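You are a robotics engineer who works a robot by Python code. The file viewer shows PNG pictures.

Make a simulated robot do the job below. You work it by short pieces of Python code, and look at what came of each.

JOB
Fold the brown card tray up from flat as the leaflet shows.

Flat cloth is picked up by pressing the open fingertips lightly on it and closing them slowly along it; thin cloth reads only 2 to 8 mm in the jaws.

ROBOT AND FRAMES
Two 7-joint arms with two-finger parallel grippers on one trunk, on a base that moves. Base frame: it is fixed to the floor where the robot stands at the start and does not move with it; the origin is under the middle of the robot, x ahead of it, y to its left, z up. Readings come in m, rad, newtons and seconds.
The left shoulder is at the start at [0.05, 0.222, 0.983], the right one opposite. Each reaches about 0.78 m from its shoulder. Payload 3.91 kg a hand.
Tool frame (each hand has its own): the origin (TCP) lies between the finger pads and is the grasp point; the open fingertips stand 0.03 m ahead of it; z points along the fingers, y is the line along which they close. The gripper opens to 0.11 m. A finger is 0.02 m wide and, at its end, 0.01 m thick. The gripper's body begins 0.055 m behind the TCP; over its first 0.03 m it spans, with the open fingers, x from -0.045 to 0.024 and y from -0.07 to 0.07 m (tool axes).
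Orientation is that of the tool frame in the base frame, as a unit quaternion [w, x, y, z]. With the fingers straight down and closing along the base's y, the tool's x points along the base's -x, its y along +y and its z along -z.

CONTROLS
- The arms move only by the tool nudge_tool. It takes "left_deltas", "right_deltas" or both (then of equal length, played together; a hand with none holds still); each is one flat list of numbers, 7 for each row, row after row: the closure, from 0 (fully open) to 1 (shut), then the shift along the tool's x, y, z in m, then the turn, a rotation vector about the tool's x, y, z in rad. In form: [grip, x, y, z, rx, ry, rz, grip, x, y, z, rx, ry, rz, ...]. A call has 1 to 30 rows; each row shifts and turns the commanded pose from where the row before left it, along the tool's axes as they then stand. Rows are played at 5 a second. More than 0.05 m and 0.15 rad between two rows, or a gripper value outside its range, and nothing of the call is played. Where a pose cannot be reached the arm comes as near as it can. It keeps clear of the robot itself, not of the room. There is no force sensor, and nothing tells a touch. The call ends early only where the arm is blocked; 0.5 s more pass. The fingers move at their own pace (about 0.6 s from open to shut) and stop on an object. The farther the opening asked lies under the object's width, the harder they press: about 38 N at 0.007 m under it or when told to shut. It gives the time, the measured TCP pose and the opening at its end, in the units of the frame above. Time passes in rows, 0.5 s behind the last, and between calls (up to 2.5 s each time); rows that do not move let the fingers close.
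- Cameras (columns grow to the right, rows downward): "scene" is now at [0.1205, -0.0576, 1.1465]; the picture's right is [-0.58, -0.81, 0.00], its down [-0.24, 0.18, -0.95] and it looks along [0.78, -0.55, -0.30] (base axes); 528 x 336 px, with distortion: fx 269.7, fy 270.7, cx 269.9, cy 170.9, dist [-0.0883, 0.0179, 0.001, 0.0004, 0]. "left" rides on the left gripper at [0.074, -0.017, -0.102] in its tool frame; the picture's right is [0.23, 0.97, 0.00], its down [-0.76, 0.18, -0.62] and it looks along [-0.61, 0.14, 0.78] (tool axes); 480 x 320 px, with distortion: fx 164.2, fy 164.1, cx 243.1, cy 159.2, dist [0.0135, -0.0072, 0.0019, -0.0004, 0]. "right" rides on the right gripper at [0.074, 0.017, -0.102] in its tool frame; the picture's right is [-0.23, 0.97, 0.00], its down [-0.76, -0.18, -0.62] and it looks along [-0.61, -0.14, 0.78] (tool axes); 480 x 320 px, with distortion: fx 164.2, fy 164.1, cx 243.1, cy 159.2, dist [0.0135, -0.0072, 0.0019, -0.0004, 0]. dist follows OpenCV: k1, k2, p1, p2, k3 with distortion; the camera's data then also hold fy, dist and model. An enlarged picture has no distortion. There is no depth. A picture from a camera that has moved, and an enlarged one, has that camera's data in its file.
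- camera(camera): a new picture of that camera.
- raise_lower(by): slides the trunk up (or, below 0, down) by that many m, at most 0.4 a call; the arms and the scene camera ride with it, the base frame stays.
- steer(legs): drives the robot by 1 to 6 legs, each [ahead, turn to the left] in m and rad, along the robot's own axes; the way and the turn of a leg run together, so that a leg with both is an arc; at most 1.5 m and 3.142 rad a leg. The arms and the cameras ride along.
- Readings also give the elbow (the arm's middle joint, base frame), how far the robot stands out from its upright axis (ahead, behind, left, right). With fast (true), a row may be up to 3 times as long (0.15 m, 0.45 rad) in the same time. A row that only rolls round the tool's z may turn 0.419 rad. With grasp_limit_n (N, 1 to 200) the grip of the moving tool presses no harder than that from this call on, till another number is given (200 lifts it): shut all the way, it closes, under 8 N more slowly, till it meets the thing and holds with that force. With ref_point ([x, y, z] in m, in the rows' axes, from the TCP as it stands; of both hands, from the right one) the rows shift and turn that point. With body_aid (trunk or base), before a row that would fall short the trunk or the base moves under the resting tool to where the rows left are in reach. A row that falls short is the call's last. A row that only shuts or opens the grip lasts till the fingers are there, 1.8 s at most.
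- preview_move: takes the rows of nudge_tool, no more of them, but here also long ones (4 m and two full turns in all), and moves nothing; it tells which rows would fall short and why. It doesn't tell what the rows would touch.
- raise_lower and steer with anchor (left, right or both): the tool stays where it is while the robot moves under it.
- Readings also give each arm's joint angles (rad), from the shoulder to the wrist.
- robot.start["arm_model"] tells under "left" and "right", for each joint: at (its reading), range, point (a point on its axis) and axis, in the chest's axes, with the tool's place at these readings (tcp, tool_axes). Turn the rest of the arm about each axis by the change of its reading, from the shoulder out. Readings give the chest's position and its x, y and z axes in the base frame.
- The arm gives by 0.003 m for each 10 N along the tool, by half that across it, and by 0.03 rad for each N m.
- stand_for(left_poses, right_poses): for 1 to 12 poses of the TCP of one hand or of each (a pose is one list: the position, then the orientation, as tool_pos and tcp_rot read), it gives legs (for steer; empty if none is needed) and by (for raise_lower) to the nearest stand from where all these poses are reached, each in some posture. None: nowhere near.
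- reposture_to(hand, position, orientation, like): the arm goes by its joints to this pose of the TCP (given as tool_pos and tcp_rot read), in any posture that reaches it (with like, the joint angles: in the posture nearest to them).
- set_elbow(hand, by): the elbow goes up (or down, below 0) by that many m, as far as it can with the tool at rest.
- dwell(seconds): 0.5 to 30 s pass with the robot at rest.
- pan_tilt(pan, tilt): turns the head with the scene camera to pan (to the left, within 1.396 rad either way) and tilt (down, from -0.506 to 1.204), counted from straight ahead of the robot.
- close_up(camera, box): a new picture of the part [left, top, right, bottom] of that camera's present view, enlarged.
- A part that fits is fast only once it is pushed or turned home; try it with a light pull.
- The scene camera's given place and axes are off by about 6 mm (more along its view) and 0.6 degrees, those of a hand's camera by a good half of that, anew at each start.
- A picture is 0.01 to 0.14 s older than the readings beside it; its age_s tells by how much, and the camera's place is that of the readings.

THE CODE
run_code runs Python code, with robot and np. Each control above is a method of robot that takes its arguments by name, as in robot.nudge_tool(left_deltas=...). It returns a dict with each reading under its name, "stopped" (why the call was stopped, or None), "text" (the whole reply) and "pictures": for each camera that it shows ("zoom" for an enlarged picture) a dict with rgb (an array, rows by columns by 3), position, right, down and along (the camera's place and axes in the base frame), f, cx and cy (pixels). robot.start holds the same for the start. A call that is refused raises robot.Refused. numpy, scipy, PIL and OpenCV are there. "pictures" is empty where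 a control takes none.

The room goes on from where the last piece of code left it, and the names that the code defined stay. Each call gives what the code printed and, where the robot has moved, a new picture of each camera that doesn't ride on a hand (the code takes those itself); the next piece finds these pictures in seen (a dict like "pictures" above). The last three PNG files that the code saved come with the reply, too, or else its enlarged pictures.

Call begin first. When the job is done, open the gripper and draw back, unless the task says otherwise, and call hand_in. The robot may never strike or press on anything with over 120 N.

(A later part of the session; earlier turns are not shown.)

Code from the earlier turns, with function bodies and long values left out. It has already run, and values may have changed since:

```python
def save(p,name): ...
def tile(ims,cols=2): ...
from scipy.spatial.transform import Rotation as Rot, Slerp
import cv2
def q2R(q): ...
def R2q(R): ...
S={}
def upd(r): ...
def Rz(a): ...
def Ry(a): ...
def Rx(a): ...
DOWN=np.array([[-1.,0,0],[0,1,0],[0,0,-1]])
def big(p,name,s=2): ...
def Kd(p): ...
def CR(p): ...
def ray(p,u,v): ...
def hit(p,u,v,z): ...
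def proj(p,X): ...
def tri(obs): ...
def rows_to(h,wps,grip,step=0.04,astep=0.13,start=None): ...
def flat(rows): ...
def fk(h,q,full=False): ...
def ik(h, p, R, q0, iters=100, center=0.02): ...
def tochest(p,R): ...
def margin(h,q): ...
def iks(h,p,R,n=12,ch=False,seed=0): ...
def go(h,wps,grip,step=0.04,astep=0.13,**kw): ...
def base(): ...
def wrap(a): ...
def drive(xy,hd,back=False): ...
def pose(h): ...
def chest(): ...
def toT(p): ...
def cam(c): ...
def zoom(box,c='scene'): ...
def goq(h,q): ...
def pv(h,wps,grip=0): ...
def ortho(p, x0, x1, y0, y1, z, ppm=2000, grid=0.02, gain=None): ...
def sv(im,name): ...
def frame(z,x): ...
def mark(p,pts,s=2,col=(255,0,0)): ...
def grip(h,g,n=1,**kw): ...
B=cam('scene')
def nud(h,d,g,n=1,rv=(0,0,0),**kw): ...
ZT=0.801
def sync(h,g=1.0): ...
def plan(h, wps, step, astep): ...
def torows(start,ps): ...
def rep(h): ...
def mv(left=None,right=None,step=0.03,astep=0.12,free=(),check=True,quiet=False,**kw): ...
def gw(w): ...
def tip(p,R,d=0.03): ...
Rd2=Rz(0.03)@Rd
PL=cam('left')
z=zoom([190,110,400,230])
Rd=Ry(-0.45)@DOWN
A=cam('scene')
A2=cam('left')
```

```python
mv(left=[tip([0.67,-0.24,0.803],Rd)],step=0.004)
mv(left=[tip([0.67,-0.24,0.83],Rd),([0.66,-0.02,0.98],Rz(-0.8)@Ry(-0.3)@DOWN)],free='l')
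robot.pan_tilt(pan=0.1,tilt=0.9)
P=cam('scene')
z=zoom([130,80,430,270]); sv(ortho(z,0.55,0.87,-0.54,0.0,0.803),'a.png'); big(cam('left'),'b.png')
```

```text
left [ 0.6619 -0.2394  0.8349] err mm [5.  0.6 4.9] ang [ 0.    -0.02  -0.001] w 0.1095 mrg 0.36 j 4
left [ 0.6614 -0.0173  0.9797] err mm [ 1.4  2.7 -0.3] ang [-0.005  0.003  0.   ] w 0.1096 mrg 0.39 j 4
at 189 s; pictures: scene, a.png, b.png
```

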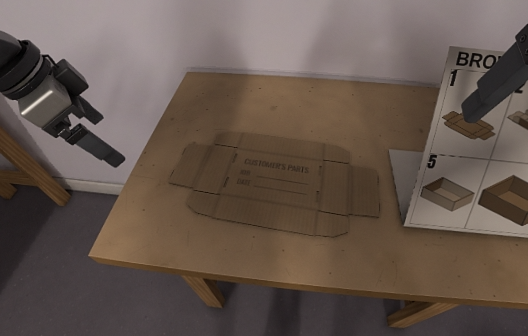

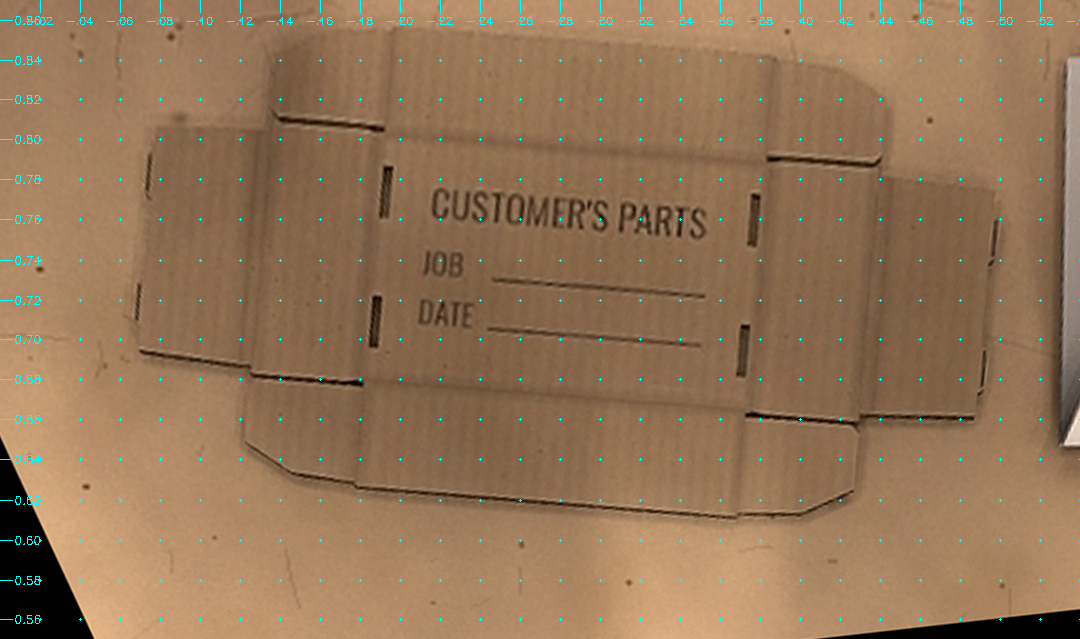

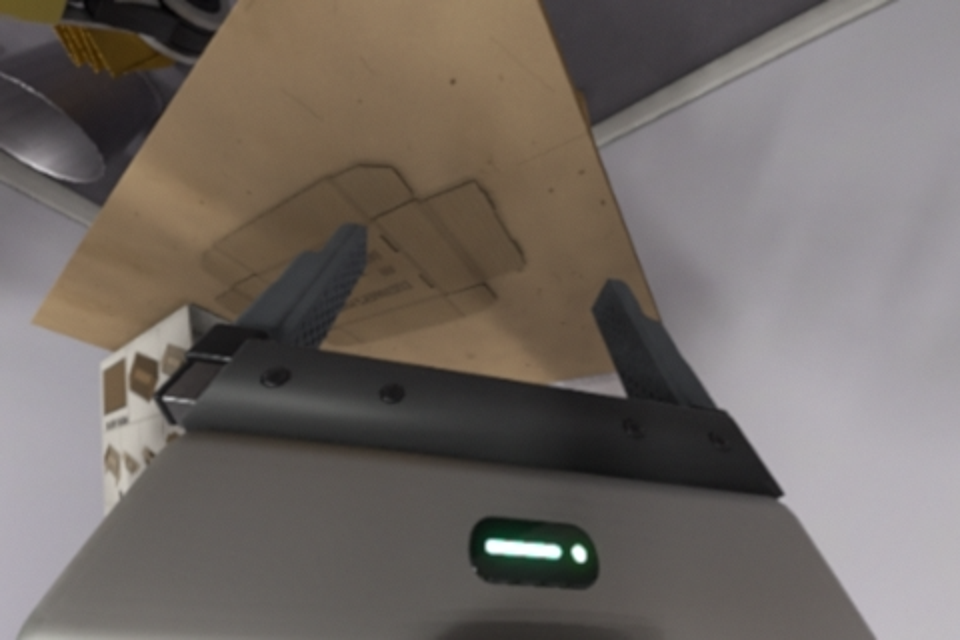

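```python
sync('right')
Rp=Ry(-0.5)@DOWN
mv(right=[([0.58,-0.66,1.05],Rp,0),tip([0.62,-0.735,0.83],Rp)],free='r')
A=cam('right')
mv(right=[tip([0.70,-0.735,0.83],Rp)],step=0.008)
B=cam('right')
mv(right=[tip([0.82,-0.735,0.83],Rp)],step=0.008)
mv(right=[tip([0.76,-0.72,0.86],Rp),([0.66,-0.55,0.98],Rz(0.8)@Ry(-0.3)@DOWN)],free='r')
sv(tile([A,B]),'a.png')
```

```text
NOT PLAYED from row 0 right hand would fall short: row 4, 5, 7 (row 4: joint 4 at its end (1 is at the shoulder); short by 0.01 m and 0.017 rad; another posture of the arm reaches the last pose; with body_aid the robot looks for a place from which the rows are in reach)
Traceback (most recent call last):
  File "code36", line 3, in <module>
    mv(right=[([0.58,-0.66,1.05],Rp,0),tip([0.62,-0.735,0.83],Rp)],free='r')
    ~~^^^^^^^^^^^^^^^^^^^^^^^^^^^^^^^^^^^^^^^^^^^^^^^^^^^^^^^^^^^^^^^^^^^^^^
  File "code30", line 34, in mv
    if 'fall short' in t: print('NOT PLAYED from row',i,t); raise RuntimeError('unreachable')
                                                            ^^^^^^^^^^^^^^^^^^^^^^^^^^^^^^^^^
RuntimeError: unreachable
at 189 s; pictures: scene
```

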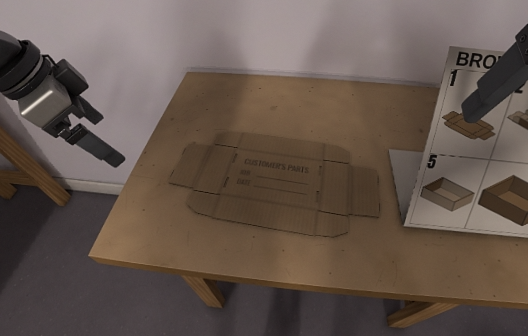

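```python
Rp=Ry(-0.2)@DOWN
mv(right=[([0.60,-0.68,1.05],Rp,0),tip([0.625,-0.735,0.83],Rp)],free='r')
A=cam('right')
mv(right=[tip([0.70,-0.735,0.83],Rp)],step=0.008)
B=cam('right')
Rp=Ry(-0.4)@DOWN
mv(right=[tip([0.82,-0.735,0.83],Rp)],step=0.008)
mv(right=[tip([0.76,-0.72,0.86],Rp),([0.66,-0.55,0.98],Rz(0.8)@Ry(-0.3)@DOWN)],free='r')
sv(tile([A,B]),'a.png')
```

```text
right [ 0.6186 -0.7356  0.8603] err mm [-0.4 -0.6  0.9] ang [ 0.    -0.003  0.001] w 0.1099 mrg 0.41 j 4
right [ 0.6957 -0.7346  0.8588] err mm [ 1.6  0.4 -0.6] ang [-0.     0.001 -0.001] w 0.1099 mrg 0.68 j 4
right [ 0.8098 -0.7366  0.8583] err mm [ 1.4 -1.6  0.7] ang [ 0.003  0.006 -0.001] w 0.1099 mrg 0.97 j 3
right [ 0.6627 -0.553   0.9809] err mm [ 2.7 -3.   0.9] ang [-0.003 -0.001 -0.002] w 0.1099 mrg 0.29 j 4
at 201 s; pictures: scene, a.png
```

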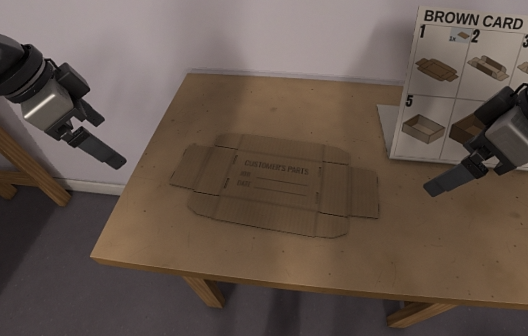

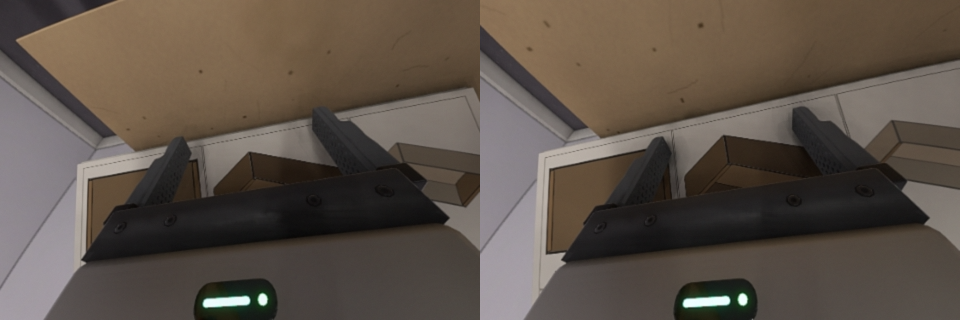

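```python
mv(right=[([0.60,-0.40,1.06],Rz(np.pi/2)@DOWN,0)],left=[([0.62,-0.15,1.06],DOWN,0.6)],free='lr')
robot.pan_tilt(pan=0.0,tilt=0.2)
P=cam('scene'); big(P,'a.png')
zs=[]
for h in('left','right'):
    p,R=pose(h); u,v=proj(P,p+R[:,2]*0.0)[0]; zs.append(zoom([u-60,v-38,u+60,v+38]))
sv(tile(zs),'b.png')
print(P['position'])
```

```text
left [ 0.6205 -0.1499  1.0587] err mm [ 0.5  0.1 -1.3] ang [ 0.004 -0.004  0.002] w 0.0455 mrg 0.38 j 4
right [ 0.6017 -0.3982  1.0614] err mm [1.7 1.8 1.4] ang [0.001 0.004 0.   ] w 0.1099 mrg 0.24 j 6
Traceback (most recent call last):
  File "code38", line 6, in <module>
    p,R=pose(h); u,v=proj(P,p+R[:,2]*0.0)[0]; zs.append(zoom([u-60,v-38,u+60,v+38]))
                                                        ~~~~^^^^^^^^^^^^^^^^^^^^^^^
  File "code20", line 9, in zoom
    def zoom(box,c='scene'): return toT(robot.close_up(camera=c,box=[int(b) for b in box])['pictures']['zoom'])
                                        ~~~~~~~~~~~~~~^^^^^^^^^^^^^^^^^^^^^^^^^^^^^^^^^^^^
Refused: 337 is not a number from 0 to 336
at 204 s; pictures: scene, a.png
```

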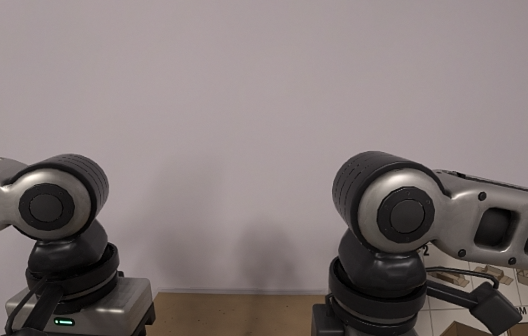

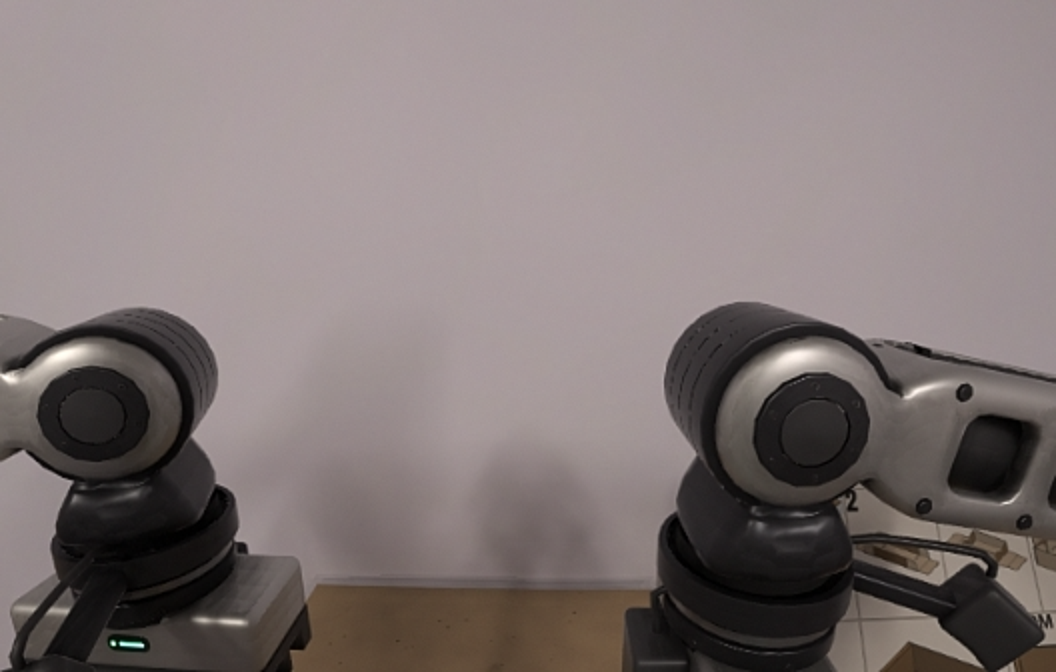

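```python
def zoom(box,c='scene'):
    Wd,H=(528,336) if c=='scene' else (480,320)
    l,t,r,b_=[int(round(x)) for x in box]
    dx=max(0,-l)-max(0,r-Wd); dy=max(0,-t)-max(0,b_-H)
    return toT(robot.close_up(camera=c,box=[max(0,l+dx),max(0,t+dy),min(Wd,r+dx),min(H,b_+dy)])['pictures']['zoom'])
def zat(X,half=60,c='scene',P=None):
    P=P or cam(c); u,v=proj(P,X)[0]; k=336/528 if c=='scene' else 2/3
    return zoom([u-half,v-half*k,u+half,v+half*k],c)
robot.pan_tilt(pan=0.0,tilt=0.55)
P=cam('scene'); 
pts=[]
for h in('left','right'):
    p,R=pose(h)
    for x in(-0.045,0.024):
        for y in(-0.07,0.07):
            for z in(-0.055,-0.085): pts.append(p+R@[x,y,z])
    pts.append(p+R@[0.074,-0.017 if h=='left' else 0.017,-0.102]); pts.append(p+R@[0,0,-0.19])
sv(mark(P,pts),'a.png')
zs=[zat(pose(h)[0],60,P=P) for h in('left','right')]
sv(tile(zs),'b.png')
print(P['position'])
```

```text
[ 0.41500745 -0.32007258  1.2744    ]
at 206 s; pictures: scene, a.png, b.png
```

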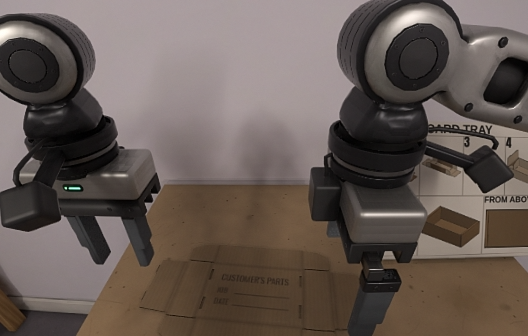

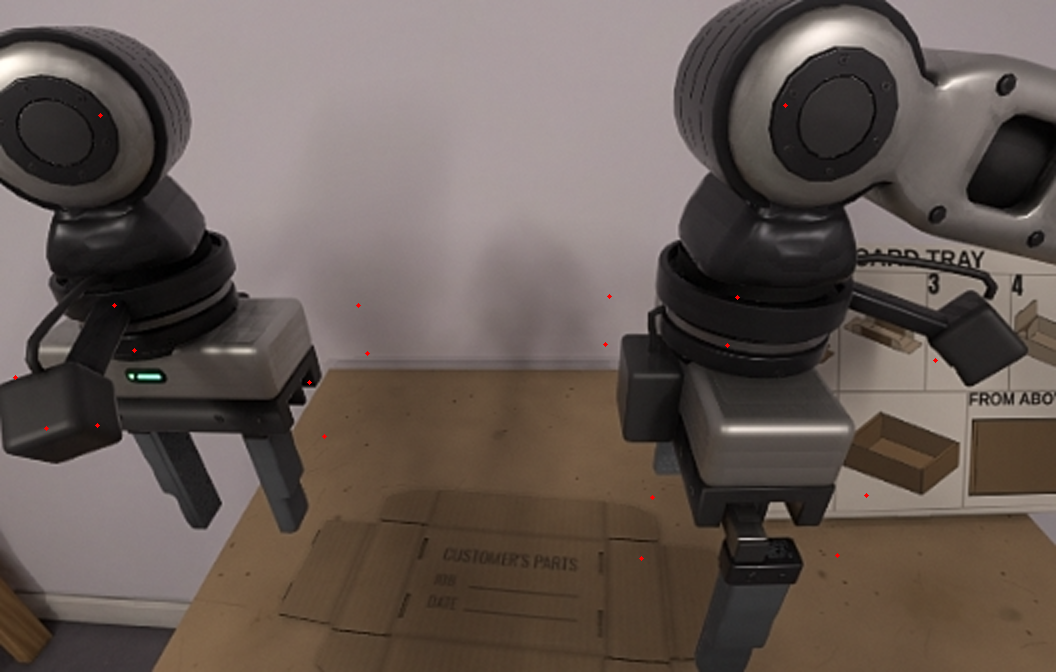

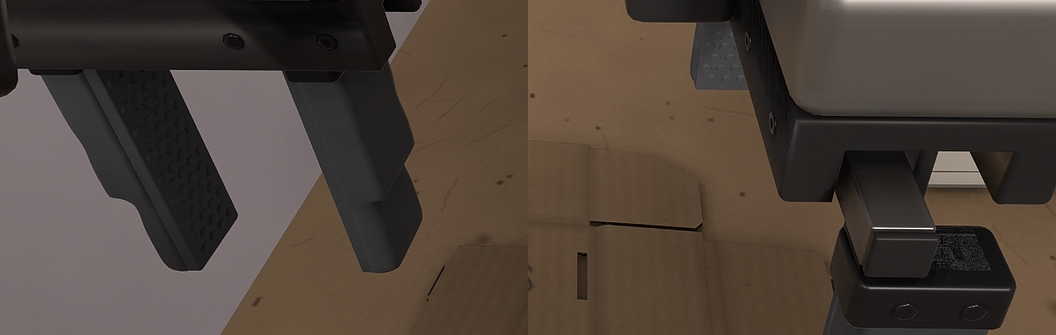

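```python
VIEWS=[]
parkL=([0.60,0.02,1.02],Rz(-0.8)@Ry(-0.2)@DOWN,0); parkR=([0.60,-0.58,1.02],Rz(0.8)@Ry(-0.2)@DOWN,0)
mv(left=[parkL],right=[parkR],free='lr')
for pan,tilt in [(0.1,0.9),(-0.2,1.1),(0.3,0.7)]:
    robot.pan_tilt(pan=pan,tilt=tilt); P=cam('scene'); VIEWS.append(('scene',zat([0.734,-0.283,0.803],130,P=P)))
robot.pan_tilt(pan=0.05,tilt=0.9)
for h,s,park in(('left',-1,parkL),('right',1,parkR)):
    for (dx,dy,zz,yaw,tl) in [(0.03,0,0.90,0.3,0.0),(0.0,0.02,0.86,1.0,-0.1),(0,0.04,0.92,1.57,0.0),(0,-0.03,0.86,1.57,0.0),(-0.01,0.04,0.88,2.1,-0.2),(0.04,0.02,0.94,0.8,-0.3),(0.03,0.0,0.85,-0.3,-0.2)]:
        try: mv(**{h:[([0.734+dx,-0.283+s*dy,zz],Rz(s*yaw)@Ry(tl)@DOWN,0)]},free='lr',quiet=True)
        except RuntimeError: continue
        robot.dwell(seconds=0.5)
        VIEWS.append((h,zoom([90,0,390,200],h)))
    mv(**{h:[([0.7,-0.283-s*0.1,0.98],Rz(s*0.5)@DOWN,0),park]},free='lr')
print(len(VIEWS))
ors=[ortho(p,0.60,0.87,-0.50,-0.06,0.803,ppm=800,grid=None) for n,p in VIEWS]
sv(tile(ors,3),'a.png')
```

```text
left [0.5995 0.0206 1.018 ] err mm [-0.5  0.6 -2. ] ang [-0.001 -0.004 -0.004] w 0.11 mrg 0.29 j 4
right [ 0.6004 -0.5812  1.0212] err mm [ 0.4 -1.2  1.2] ang [ 0.007 -0.001 -0.003] w 0.1099 mrg 0.15 j 4
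left [0.6014 0.0209 1.0212] err mm [1.4 0.9 1.2] ang [-0.004 -0.001 -0.002] w 0.11 mrg 0.29 j 4
right [ 0.6    -0.5789  1.0196] err mm [ 0.   1.1 -0.4] ang [-0.     0.002  0.003] w 0.1099 mrg 0.14 j 4
17
at 254 s; pictures: scene, a.png
```

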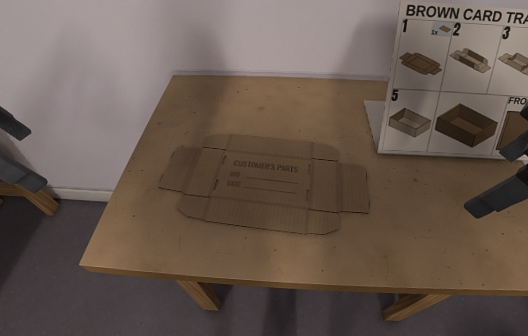

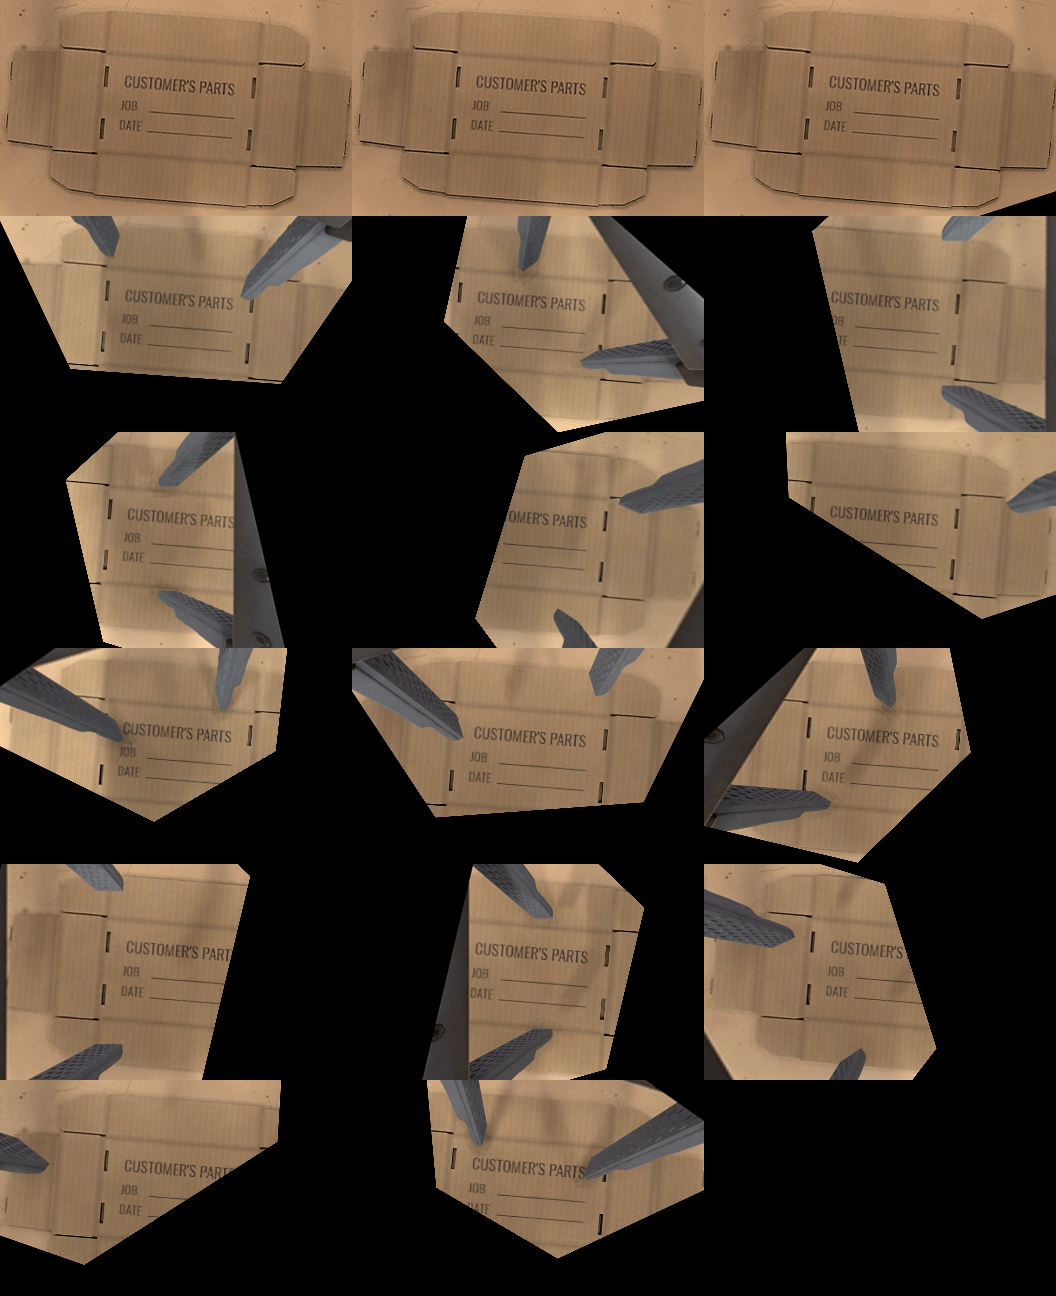

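```python
from scipy.optimize import least_squares
LMpx=[(387,192),(375,322),(754,220),(743,351),(450,205),(530,210),(620,216),(690,222),(443,265),(445,315),(383,128),(362,384),(770,158),(748,414),(252,375),(858,423),(493,280),(703,296),(489,328),(700,345)]
LM=np.array([[0.87-py/2000,-px/2000] for px,py in LMpx])
def g_(im):
    g=cv2.cvtColor(im,cv2.COLOR_RGB2GRAY).astype(np.float32); return cv2.GaussianBlur(g,(0,0),1.5)-cv2.GaussianBlur(g,(0,0),10)
x0,x1,y0,y1=0.58,0.89,-0.52,-0.04
O=[ortho(p,x0,x1,y0,y1,0.803,grid=None) for n,p in VIEWS]; Gs=[g_(o) for o in O]
obs=[]
for vi,(n,p) in enumerate(VIEWS):
    k=0
    for li,(X,Y) in enumerate(LM):
        r,c=int((x1-X)*2000),int((y1-Y)*2000); hs=32; sr=22
        T=Gs[0][r-hs:r+hs,c-hs:c+hs]; I=Gs[vi][r-hs-sr:r+hs+sr,c-hs-sr:c+hs+sr]
        res=cv2.matchTemplate(I,T,cv2.TM_CCOEFF_NORMED); _,mx,_,(cc,rr)=cv2.minMaxLoc(res)
        if mx<0.75 or not(0<cc<2*sr and 0<rr<2*sr): continue
        sub=lambda a,b_,c_: 0.5*(a-c_)/(a-2*b_+c_)
        dr=rr+sub(*res[rr-1:rr+2,cc])-sr; dc=cc+sub(*res[rr,cc-1:cc+2])-sr
        obs.append((vi,li,np.array([x1-(r+dr)/2000,y1-(c+dc)/2000,0.803]))); k+=1
    print(n,k,end='; ')
names=['scene','left','right']
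def corr(p,x):
    p=dict(p); Rc=CR(p); p['position']=p['position']+Rc@x[:3]; Rn=Rc@Rot.from_rotvec(x[3:]).as_matrix()
    p['right'],p['down'],p['along']=Rn.T; return p
dirs=[CR(VIEWS[vi][1]).T@(X-VIEWS[vi][1]['position']) for vi,li,X in obs]
def resid(x):
    cams=[corr(p,x[6*names.index(n):6*names.index(n)+6]) for n,p in VIEWS]; L=x[18:].reshape(-1,2); out=[]
    for (vi,li,X),d in zip(obs,dirs):
        w=CR(cams[vi])@d; o=cams[vi]['position']; P=o+w*(0.803-o[2])/w[2]; out+=list((P[:2]-L[li])/0.001)
    sig=np.r_[[0.004]*2,0.008,[0.008]*3,[0.0025]*3,[0.005]*3,[0.0025]*3,[0.005]*3]
    return np.r_[out,x[:18]/sig*1.5]
xi=np.r_[np.zeros(18),LM.ravel()]
sol=least_squares(resid,xi,loss='soft_l1',x_scale=0.001)
print('\nrms before',np.std(resid(xi)[:-18]),'after',np.std(sol.fun[:-18]))
CAL={n:sol.x[6*i:6*i+6] for i,n in enumerate(names)}
for n in names: print(n,(CAL[n]*1000).round(1))
print('LM shift',((sol.x[18:].reshape(-1,2)-LM).mean(0)*1000).round(1))
rr=sol.fun[:-18].reshape(-1,2)
for vi in range(len(VIEWS)): print(VIEWS[vi][0],rr[[i for i,o in enumerate(obs) if o[0]==vi]].mean(0).round(1),end='; ')
```

```text
scene 20; scene 20; scene 20; left 14; left 11; left 9; left 10; left 8; left 9; left 12; right 14; right 11; right 11; right 11; right 10; right 11; right 11; 
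rms before 2.3295127363474193 after 0.5607705688557324
scene [ 2.2  0.1  3.6 -1.2 -5.3  2.2]
left [-0.2 -1.6 -4.7 -2.1 -2.3 -1.8]
right [-3.9  0.6  6.4  0.   8.7  4.1]
LM shift [-0.9  0.7]
scene [0.1 0.1]; scene [-0.2 -0.1]; scene [-0.1  0.1]; left [ 0.7 -0.7]; left [-0.3  1. ]; left [0.4 0.2]; left [-0.3 -1. ]; left [0.9 1.3]; left [-0.1  0.1]; left [0.3 0.3]; right [ 0.  -0.3]; right [-0.1  0.7]; right [ 0.9 -0.5]; right [-1.   0.2]; right [-0.7 -0.3]; right [0.2 0.2]; right [-0.8 -0.4];
at 254 s; pictures: none, as the robot has not moved
```

```python
def cam(c): return corr(toT(robot.camera(camera=c)['pictures'][c]),CAL[c])
_zoom=zoom
def zoom(box,c='scene'): return corr(_zoom(box,c),CAL[c])
def padpts(h):
    p,R=pose(h); w=S[h+'_gripper_width']/2
    return [p+R@[x,s*w,z] for s in(1,-1) for x in(-0.01,0.01) for z in(0.03,0.0)]
upd(robot.dwell(seconds=0.5))
ims=[mark(zoom([150,90,350,190],h),padpts(h),1) for h in('left','right')]
sv(tile(ims,2),'a.png')
REF=corr(VIEWS[1][1],CAL['scene'])
sv(ortho(REF,0.59,0.87,-0.52,-0.05,0.803,ppm=3000),'b.png')
```

```text
at 255 s; pictures: scene, a.png, b.png
```

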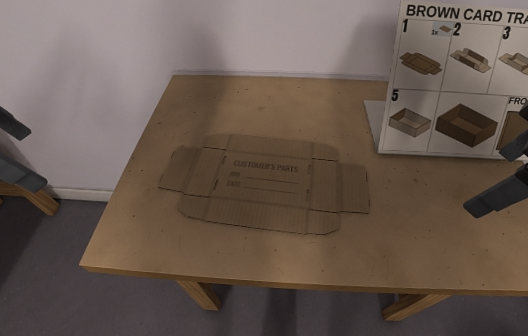

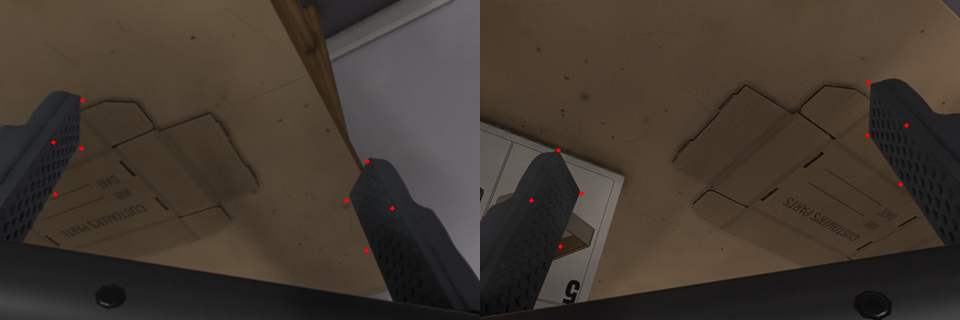

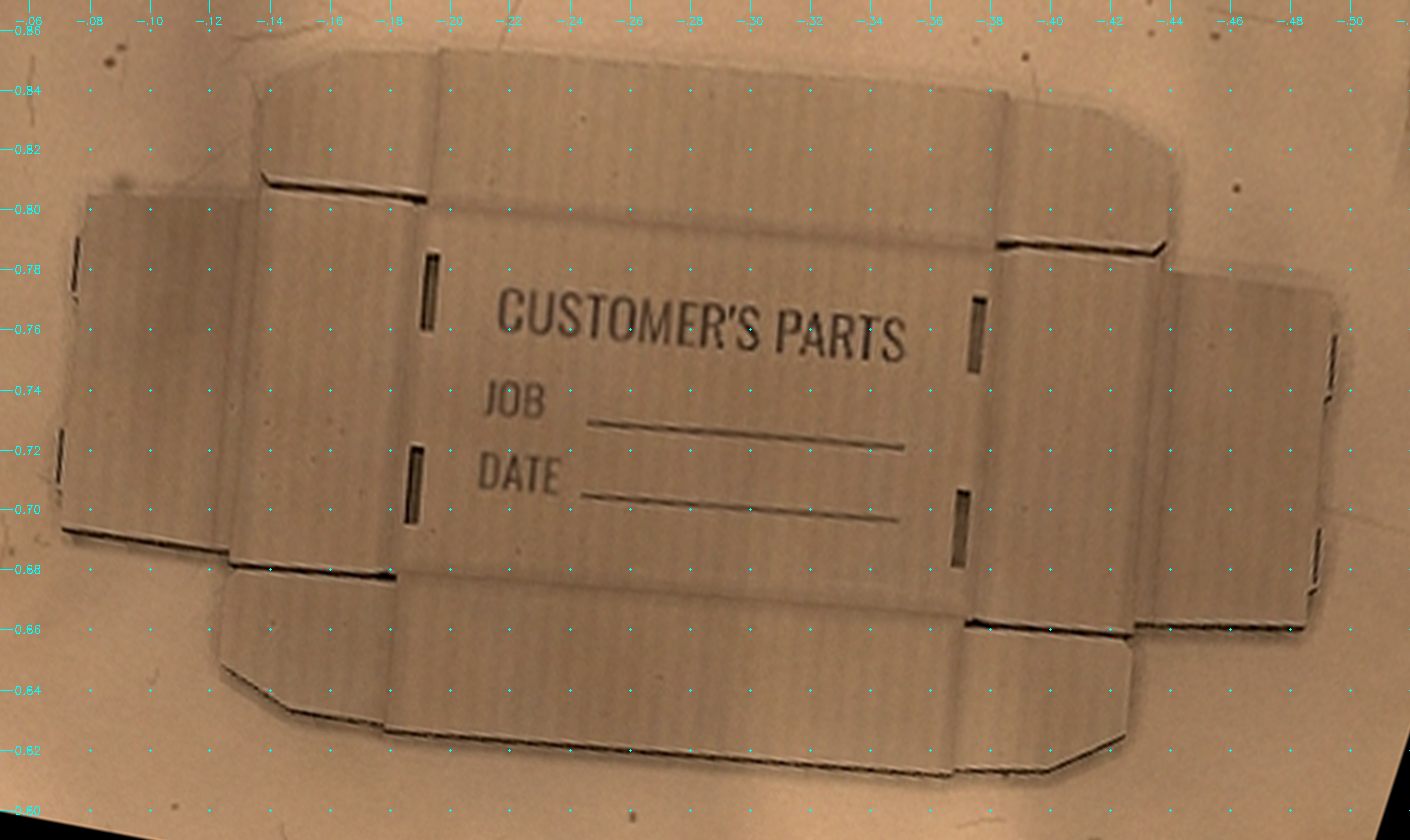

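```python
BL=[0.73325,-0.28183,-0.0794]; BL0=list(BL)
def B(x,y,z): return np.array([BL[0],BL[1],ZT])+Rz(BL[2])@np.array([x,y,z])
def BR(R): return Rz(BL[2])@R
def fpt(P,R,w=0.0,s=0,x=0.0,z=0.03):
    # TCP pose that puts tool point (x, s*w/2, z) at P
    return (np.array(P)-R@np.array([x,s*w/2,z]),R,gw(w))
RA=BR(Rz(-np.pi/2)@Ry(-0.6)@DOWN)
def holdA(x,y,z,w=0.04): return fpt(B(x,y,z),RA,w,0,x=0.01)
RB=BR(Rz(np.pi/2)@DOWN)@Rx(0.04)
print('near finger lower?',RB[:,1])
mv(left=[holdA(0.01,0.05,0.06),holdA(0.01,0.05,0.015)],right=[fpt(B(-0.118,-0.03,0.08),RB,0.11,1),fpt(B(-0.118,-0.03,0.015),RB,0.11,1)],free='lr')
mv(left=[holdA(0.01,0.05,-0.002)],step=0.005)
for z in(0.004,0.001,-0.001):
    mv(right=[fpt(B(-0.118,-0.03,z),RB,0.11,1)],step=0.005)
robot.pan_tilt(pan=0.05,tilt=1.0)
a=zat(B(-0.11,-0.03,0),45); b2=zat(B(-0.114,-0.03,0),45,'right')
sv(tile([a,b2]),'a.png')
```

```text
near finger lower? [-0.9960521   0.07925315 -0.03998933]
left [ 0.749  -0.2233  0.8464] err mm [ 1.1  0.8 -0. ] ang [0.002 0.003 0.003] w 0.0399 mrg 0.7 j 3
right [ 0.6657 -0.306   0.8485] err mm [-1.1  0.7  0.3] ang [-0.004  0.006 -0.002] w 0.1099 mrg 0.46 j 6
left [ 0.7472 -0.2236  0.8328] err mm [-0.7  0.5  3.4] ang [-0.001 -0.001  0.002] w 0.0395 mrg 0.67 j 3
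right [ 0.6674 -0.3066  0.839 ] err mm [0.5 0.1 1.8] ang [-0.001  0.003 -0.002] w 0.1099 mrg 0.49 j 6
right [ 0.667  -0.3073  0.835 ] err mm [ 0.2 -0.6  0.8] ang [-0.001  0.003 -0.002] w 0.1099 mrg 0.49 j 6
right [ 0.6665 -0.3081  0.8332] err mm [-0.3 -1.5  1. ] ang [-0.001  0.003 -0.002] w 0.1099 mrg 0.5 j 6
at 262 s; pictures: scene, a.png
```

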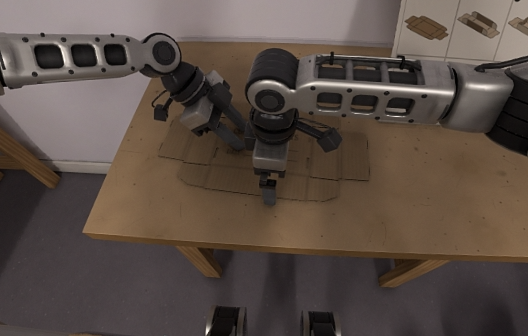

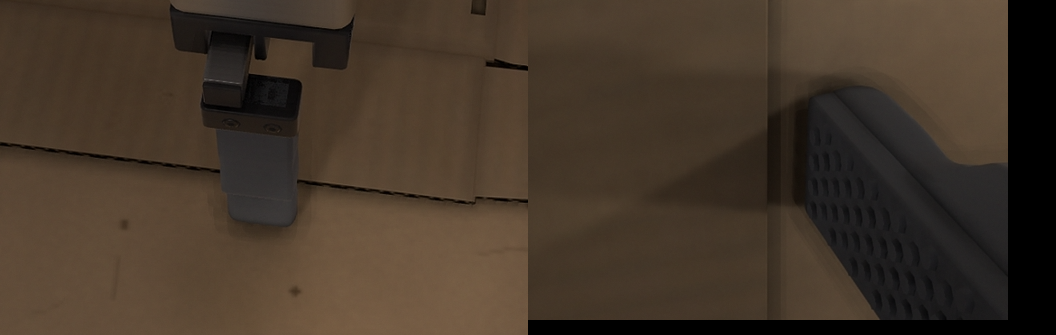

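```python
def nb(x,z,by=-0.03,w=0.11): return fpt(B(x,by,z),RB,w,1)
mv(right=[nb(-0.118,-0.0015),nb(-0.1115,-0.001)],step=0.002)
b1=zat(B(-0.114,-0.03,0),45,'right')
mv(right=[nb(-0.111,0.004),nb(-0.110,0.010),nb(-0.108,0.017)],step=0.002)
a=zat(B(-0.11,-0.0,0),100); b2=zat(B(-0.114,-0.03,0.01),60,'right')
sv(tile([b1,b2,a]),'a.png')
```

```text
right [ 0.6728 -0.3083  0.8337] err mm [-0.5 -1.2  1.5] ang [-0.002  0.001 -0.002] w 0.1099 mrg 0.5 j 6
right [ 0.6771 -0.3085  0.8509] err mm [ 0.3 -1.   0.7] ang [-0.001  0.003 -0.002] w 0.1099 mrg 0.47 j 6
at 266 s; pictures: scene, a.png
```

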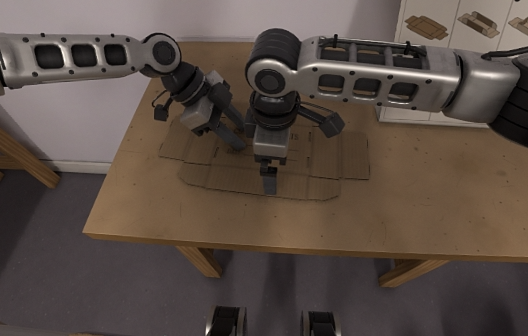

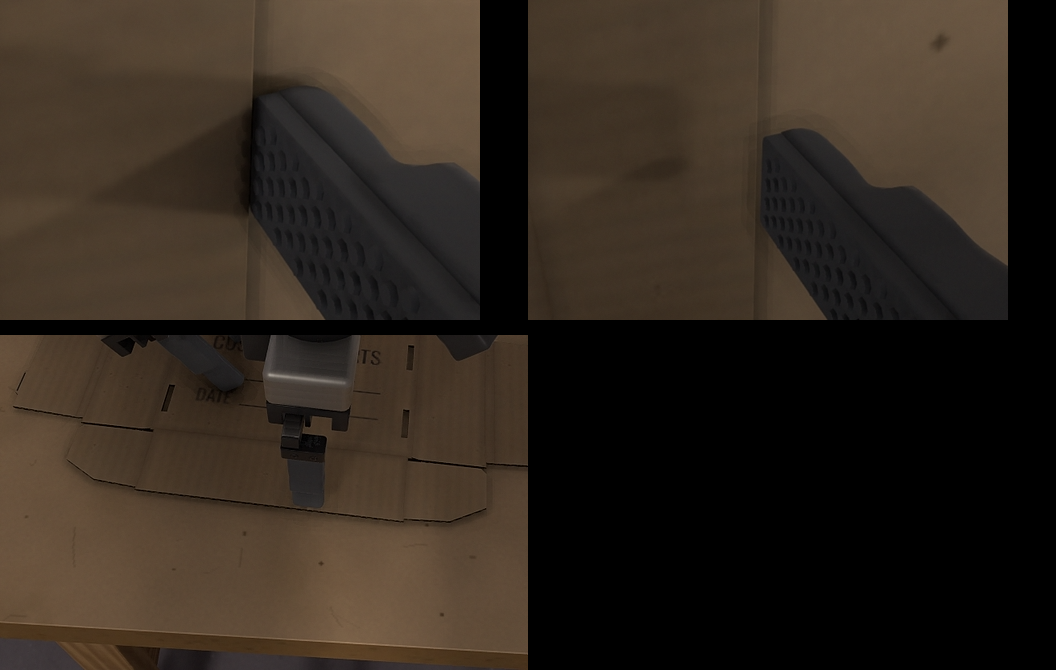

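```python
def inB(P): return Rz(BL[2]).T@(np.array(P)-[BL[0],BL[1],ZT])
def padB(h,s,x=0):
    p,R=pose(h); return inB(p+R@[x,s*S[h+'_gripper_width']/2,0.03])
mv(right=[nb(-0.119,0.01),nb(-0.119,0.003),nb(-0.119,-0.002)],step=0.004)
ims=[]
for x in(-0.114,-0.112,-0.1105,-0.109,-0.1075):
    mv(right=[nb(x,-0.002)],step=0.002,quiet=True); print(x,(padB('right',1)*1000).round(1),S['right_gripper_width'])
    ims.append(zat(B(-0.114,-0.03,0),30,'right'))
sv(tile(ims),'a.png')
```

```text
right [ 0.665  -0.3067  0.8321] err mm [-0.9 -0.1  0.9] ang [-0.001  0.003 -0.002] w 0.1099 mrg 0.49 j 6
-0.114 [-114.3  -30.3   -0.5] 0.1099
-0.112 [-111.9  -30.    -0.4] 0.1099
-0.1105 [-111.7  -31.3   -0.6] 0.1099
-0.109 [-111.5  -31.5   -0.7] 0.1099
-0.1075 [-111.9  -30.8   -0.6] 0.1099
at 271 s; pictures: scene, a.png
```

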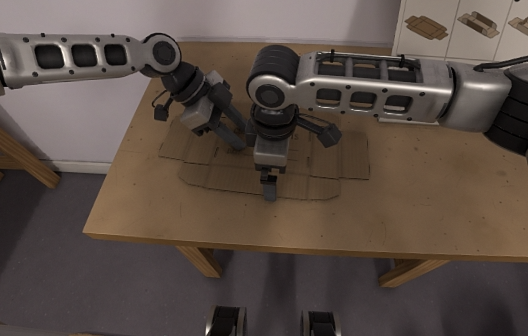

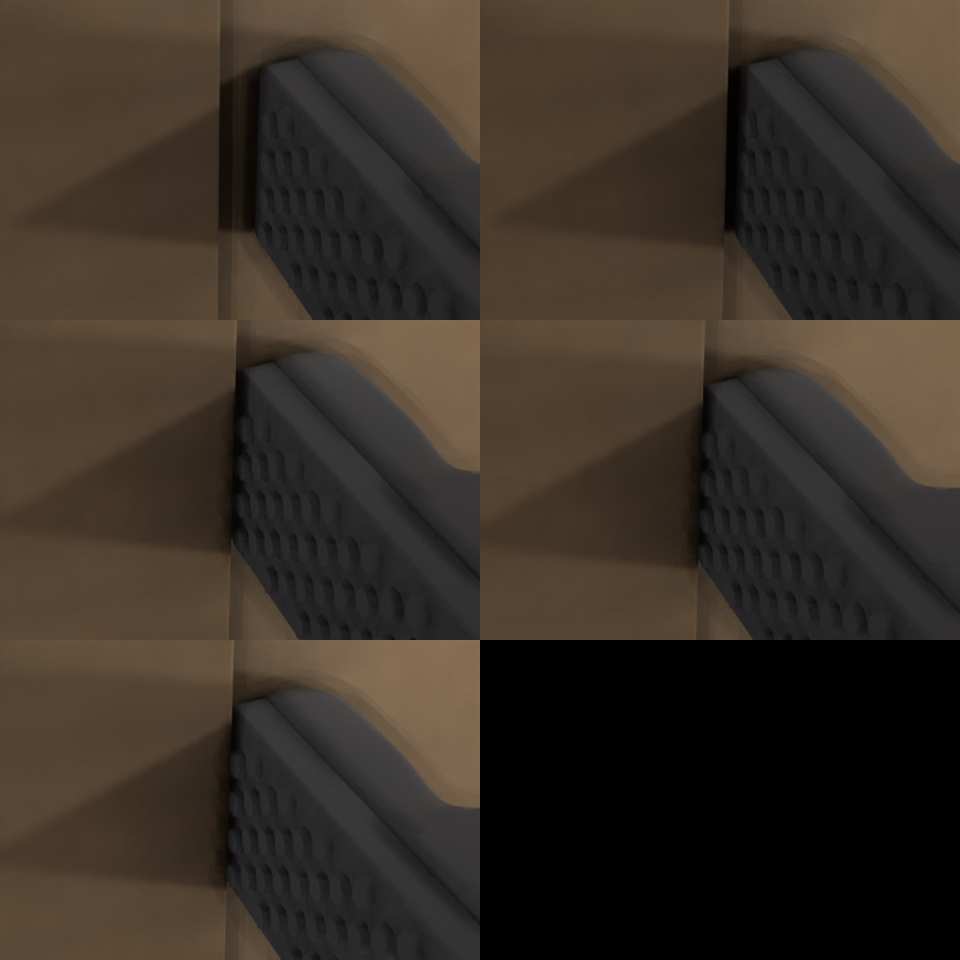

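```python
ims=[]
for x,z in((-0.108,0.002),(-0.1078,0.005),(-0.107,0.010),(-0.105,0.017)):
    mv(right=[nb(x,z)],step=0.0015,quiet=True); print(x,z,(padB('right',1)*1000).round(1),S['right_gripper_width'])
    ims.append(zat(B(-0.11,-0.0,0),100))
sv(tile(ims),'a.png')
```

```text
-0.108 0.002 [-108.8  -32.     0.6] 0.1099
-0.1078 0.005 [-109.8  -33.1    3.9] 0.1099
-0.107 0.01 [-107.3  -31.4   10.9] 0.1099
-0.105 0.017 [-105.   -30.7   17.2] 0.1099
at 275 s; pictures: scene, a.png
```

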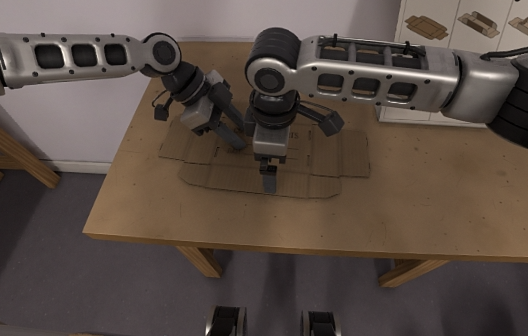

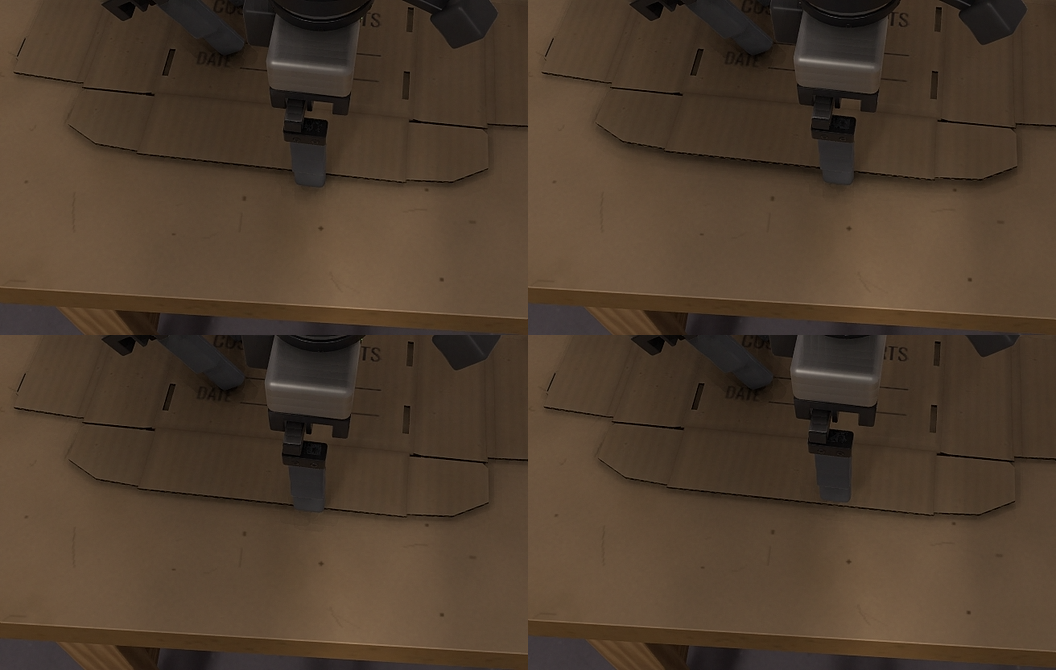

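```python
def orthoB(p,x0,x1,y0,y1,z,ppm=2000,grid=0.02,bl=None):
    bl=bl or BL; q=dict(p); Rb=Rz(bl[2]); q['position']=Rb.T@(p['position']-np.array([bl[0],bl[1],ZT]))
    for k in('right','down','along'): q[k]=Rb.T@p[k]
    return ortho(q,x0,x1,y0,y1,z,ppm,grid)
TPL=g_(orthoB(REF,-0.13,0.13,-0.16,0.16,0.002,grid=None,bl=BL0))
LMB=np.array([[sx*0.0324,sy*0.0914] for sx in(1,-1) for sy in(1,-1)]+[[0.028,y] for y in(0.058,0.035,0.01,-0.015,-0.04,-0.06)]+[[-0.002,0.06],[-0.026,0.058],[-0.007,0.035],[-0.031,0.035],[-0.007,-0.069],[-0.031,-0.069]])
def locate(P,sr=24,z=0.002,thr=0.7,it=2,setit=True):
    bl=list(BL)
    for k in range(it):
        G=g_(orthoB(P,-0.13,0.13,-0.16,0.16,z,grid=None,bl=bl)); A=[];Bp=[]
        for x,y in LMB:
            r,c=int((0.13-x)*2000),int((0.16-y)*2000); hs=26
            res=cv2.matchTemplate(G[r-hs-sr:r+hs+sr,c-hs-sr:c+hs+sr],TPL[r-hs:r+hs,c-hs:c+hs],cv2.TM_CCOEFF_NORMED); _,mx,_,(cc,rr)=cv2.minMaxLoc(res)
            if mx<thr: continue
            A.append([x,y]); Bp.append([x-(rr-sr)/2000,y-(cc-sr)/2000])
        if len(A)<3: print('locate failed',len(A)); return None
        M,inl=cv2.estimateAffinePartial2D(np.array(A)*1000,np.array(Bp)*1000,method=cv2.RANSAC,ransacReprojThreshold=1.5)
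        inl=inl.ravel()>0; A=np.array(A)[inl]; Bp=np.array(Bp)[inl]
        th=np.arctan2(M[1,0],M[0,0]); t=Bp.mean(0)-Rz(th)[:2,:2]@A.mean(0)
        t=Rz(bl[2])[:2,:2]@t; bl=[bl[0]+t[0],bl[1]+t[1],bl[2]+th]; sr=14
    print('blank',np.round(bl,4),'n',len(A),'scale',round(np.hypot(M[0,0],M[1,0]),3))
    if setit: BL[:]=bl
    return bl
locate(zoom([90,0,390,200],'right'),setit=False); locate(zoom([90,0,390,200],'left'),setit=False)
locate(zat(B(0,0,0),100))
```

```text
blank [ 0.7364 -0.2834 -0.0602] n 8 scale 1.004
blank [ 0.7378 -0.2797 -0.0666] n 6 scale 0.994
blank [ 0.7369 -0.2827 -0.0585] n 8 scale 1.001
at 275 s; pictures: 382_zoom.png, 383_zoom.png, 385_zoom.png
```

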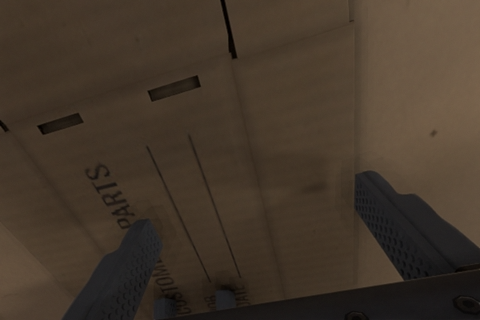

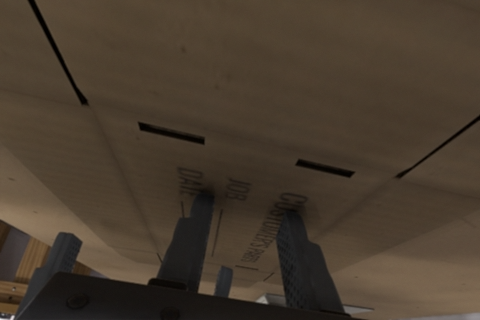

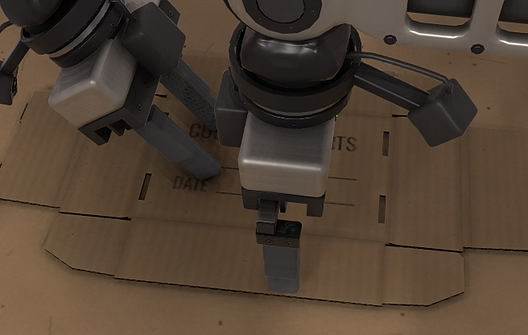

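```python
for roll in(0.04,0.15,0.3,0.5):
    RB=BR(Rz(np.pi/2)@DOWN)@Rx(roll)
    mv(right=[nb(-0.13,0.015,-0.05)],quiet=True,free='r')
    zs=[]
    for z in(0.004,0.001,-0.002,-0.003):
        mv(right=[nb(-0.13,z,-0.05)],step=0.004,quiet=True); zs.append(round(padB('right',1)[2]*1000,1))
    print(roll,zs)
    if roll==0.3: b2=zat(B(-0.13,-0.05,0),30,'right')
    mv(right=[nb(-0.13,0.015,-0.05)],quiet=True,free='r')
big(b2,'a.png',1)
```

```text
0.04 [np.float64(5.8), np.float64(2.5), np.float64(-0.1), np.float64(-0.3)]
0.15 [np.float64(2.2), np.float64(0.2), np.float64(-0.2), np.float64(-0.4)]
0.3 [np.float64(3.3), np.float64(1.6), np.float64(1.7), np.float64(1.9)]
0.5 [np.float64(4.2), np.float64(4.1), np.float64(4.1), np.float64(3.7)]
at 289 s; pictures: scene, a.png
```

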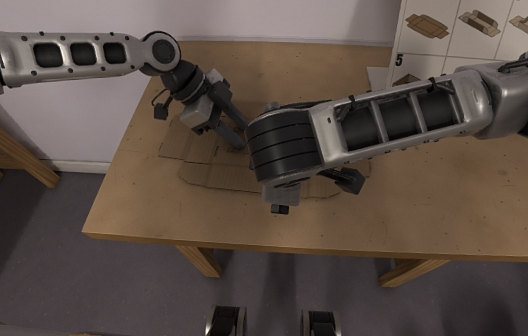

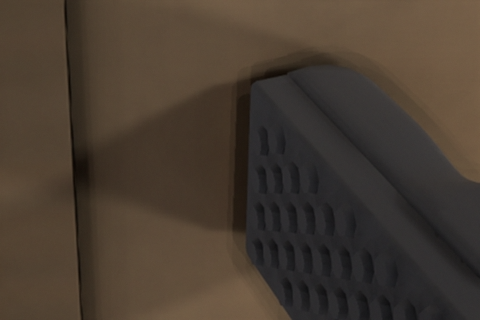

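```python
ZT=0.8005
RA=BR(Rz(-np.pi/2)@Ry(-0.6)@DOWN); RB=BR(Rz(np.pi/2)@DOWN)@Rx(0.04)
mv(left=[holdA(0.01,0.05,0.012),holdA(0.008,0.042,0.012,0.07),holdA(0.008,0.042,0.012,0.07)],right=[nb(-0.119,0.015,-0.012)],free='lr')
mv(left=[holdA(0.008,0.042,-0.003,0.07)],right=[nb(-0.119,-0.002,-0.012)],step=0.004)
mv(right=[nb(-0.110,-0.0015,-0.012)],step=0.002); print((padB('right',1)*1000).round(1))
mv(right=[nb(x,z,-0.012) for x,z in[(-0.1095,0.002),(-0.1085,0.006),(-0.107,0.011),(-0.104,0.017),(-0.100,0.023),(-0.094,0.028),(-0.088,0.031)]],step=0.02)
print((padB('right',1)*1000).round(1))
a=zat(B(-0.11,-0.0,0),100); b2=cam('right')
sv(tile([a,b2]),'a.png')
```

```text
left [ 0.7462 -0.2322  0.8425] err mm [-1.6  0.5 -0.4] ang [-0.005 -0.003 -0.001] w 0.0694 mrg 0.67 j 3
right [ 0.6724 -0.2905  0.8461] err mm [ 1.3  0.4 -1.6] ang [0.005 0.003 0.   ] w 0.1103 mrg 0.48 j 6
left [ 0.7483 -0.2313  0.8324] err mm [0.5 1.3 4.5] ang [-0.004  0.001  0.002] w 0.0694 mrg 0.68 j 3
right [ 0.6714 -0.2918  0.8332] err mm [ 0.4 -0.9  2.5] ang [-0.001 -0.003 -0.002] w 0.11 mrg 0.49 j 6
right [ 0.6771 -0.2915  0.8338] err mm [-2.9 -0.1  2.6] ang [-0.008  0.007  0.003] w 0.11 mrg 0.49 j 6
[-113.1  -12.7    1.5]
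right [ 0.7007 -0.2914  0.8645] err mm [-1.3  1.4  0.8] ang [-0.005 -0.004  0.   ] w 0.11 mrg 0.45 j 6
[-89.2 -10.9  31.6]
at 295 s; pictures: scene, a.png
```

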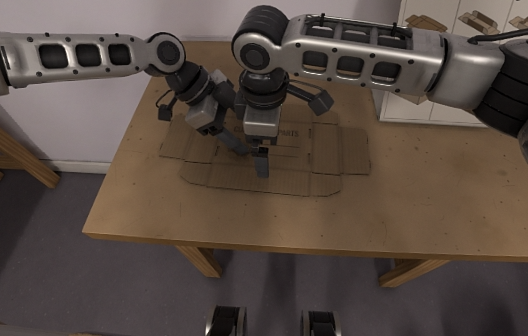

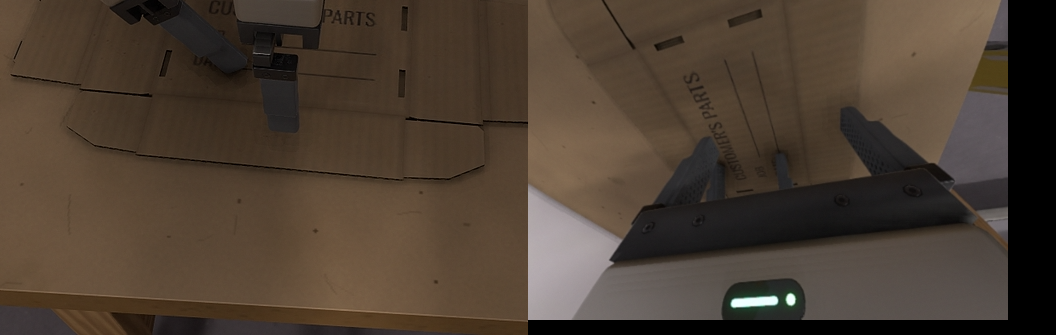

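```python
mv(left=[holdA(0.008,0.042,0.05,0.07),(B(0,0.13,0.16),RA,0)],right=[(B(-0.02,-0.03,0.13),RB,0),(B(0,-0.15,0.16),BR(Rz(np.pi/2)@Ry(-0.6)@DOWN),0)],free='lr')
upd(robot.steer(legs=[[-0.12,0]])); sync('left'); sync('right'); print(chest()[0],S['stands out'])
robot.pan_tilt(pan=0.05,tilt=0.85)
Z=zat(B(0,0,0),130); locate(Z)
sv(ortho(Z,0.50,0.87,-0.54,-0.02,0.801),'a.png')
```

```text
left [ 0.7435 -0.1538  0.9588] err mm [-0.9 -0.8 -1.7] ang [0.    0.    0.004] w 0.1101 mrg 0.71 j 5
right [ 0.7263 -0.431   0.9614] err mm [-1.8  1.4  0.9] ang [-0.002 -0.008 -0.001] w 0.11 mrg 0.68 j 4
[ 0.16429995 -0.32310564  1.1442    ] [0.539, 0.293, 0.512, 0.504]
blank [ 0.7399 -0.2836 -0.0468] n 16 scale 1.002
at 300 s; pictures: scene, a.png
```

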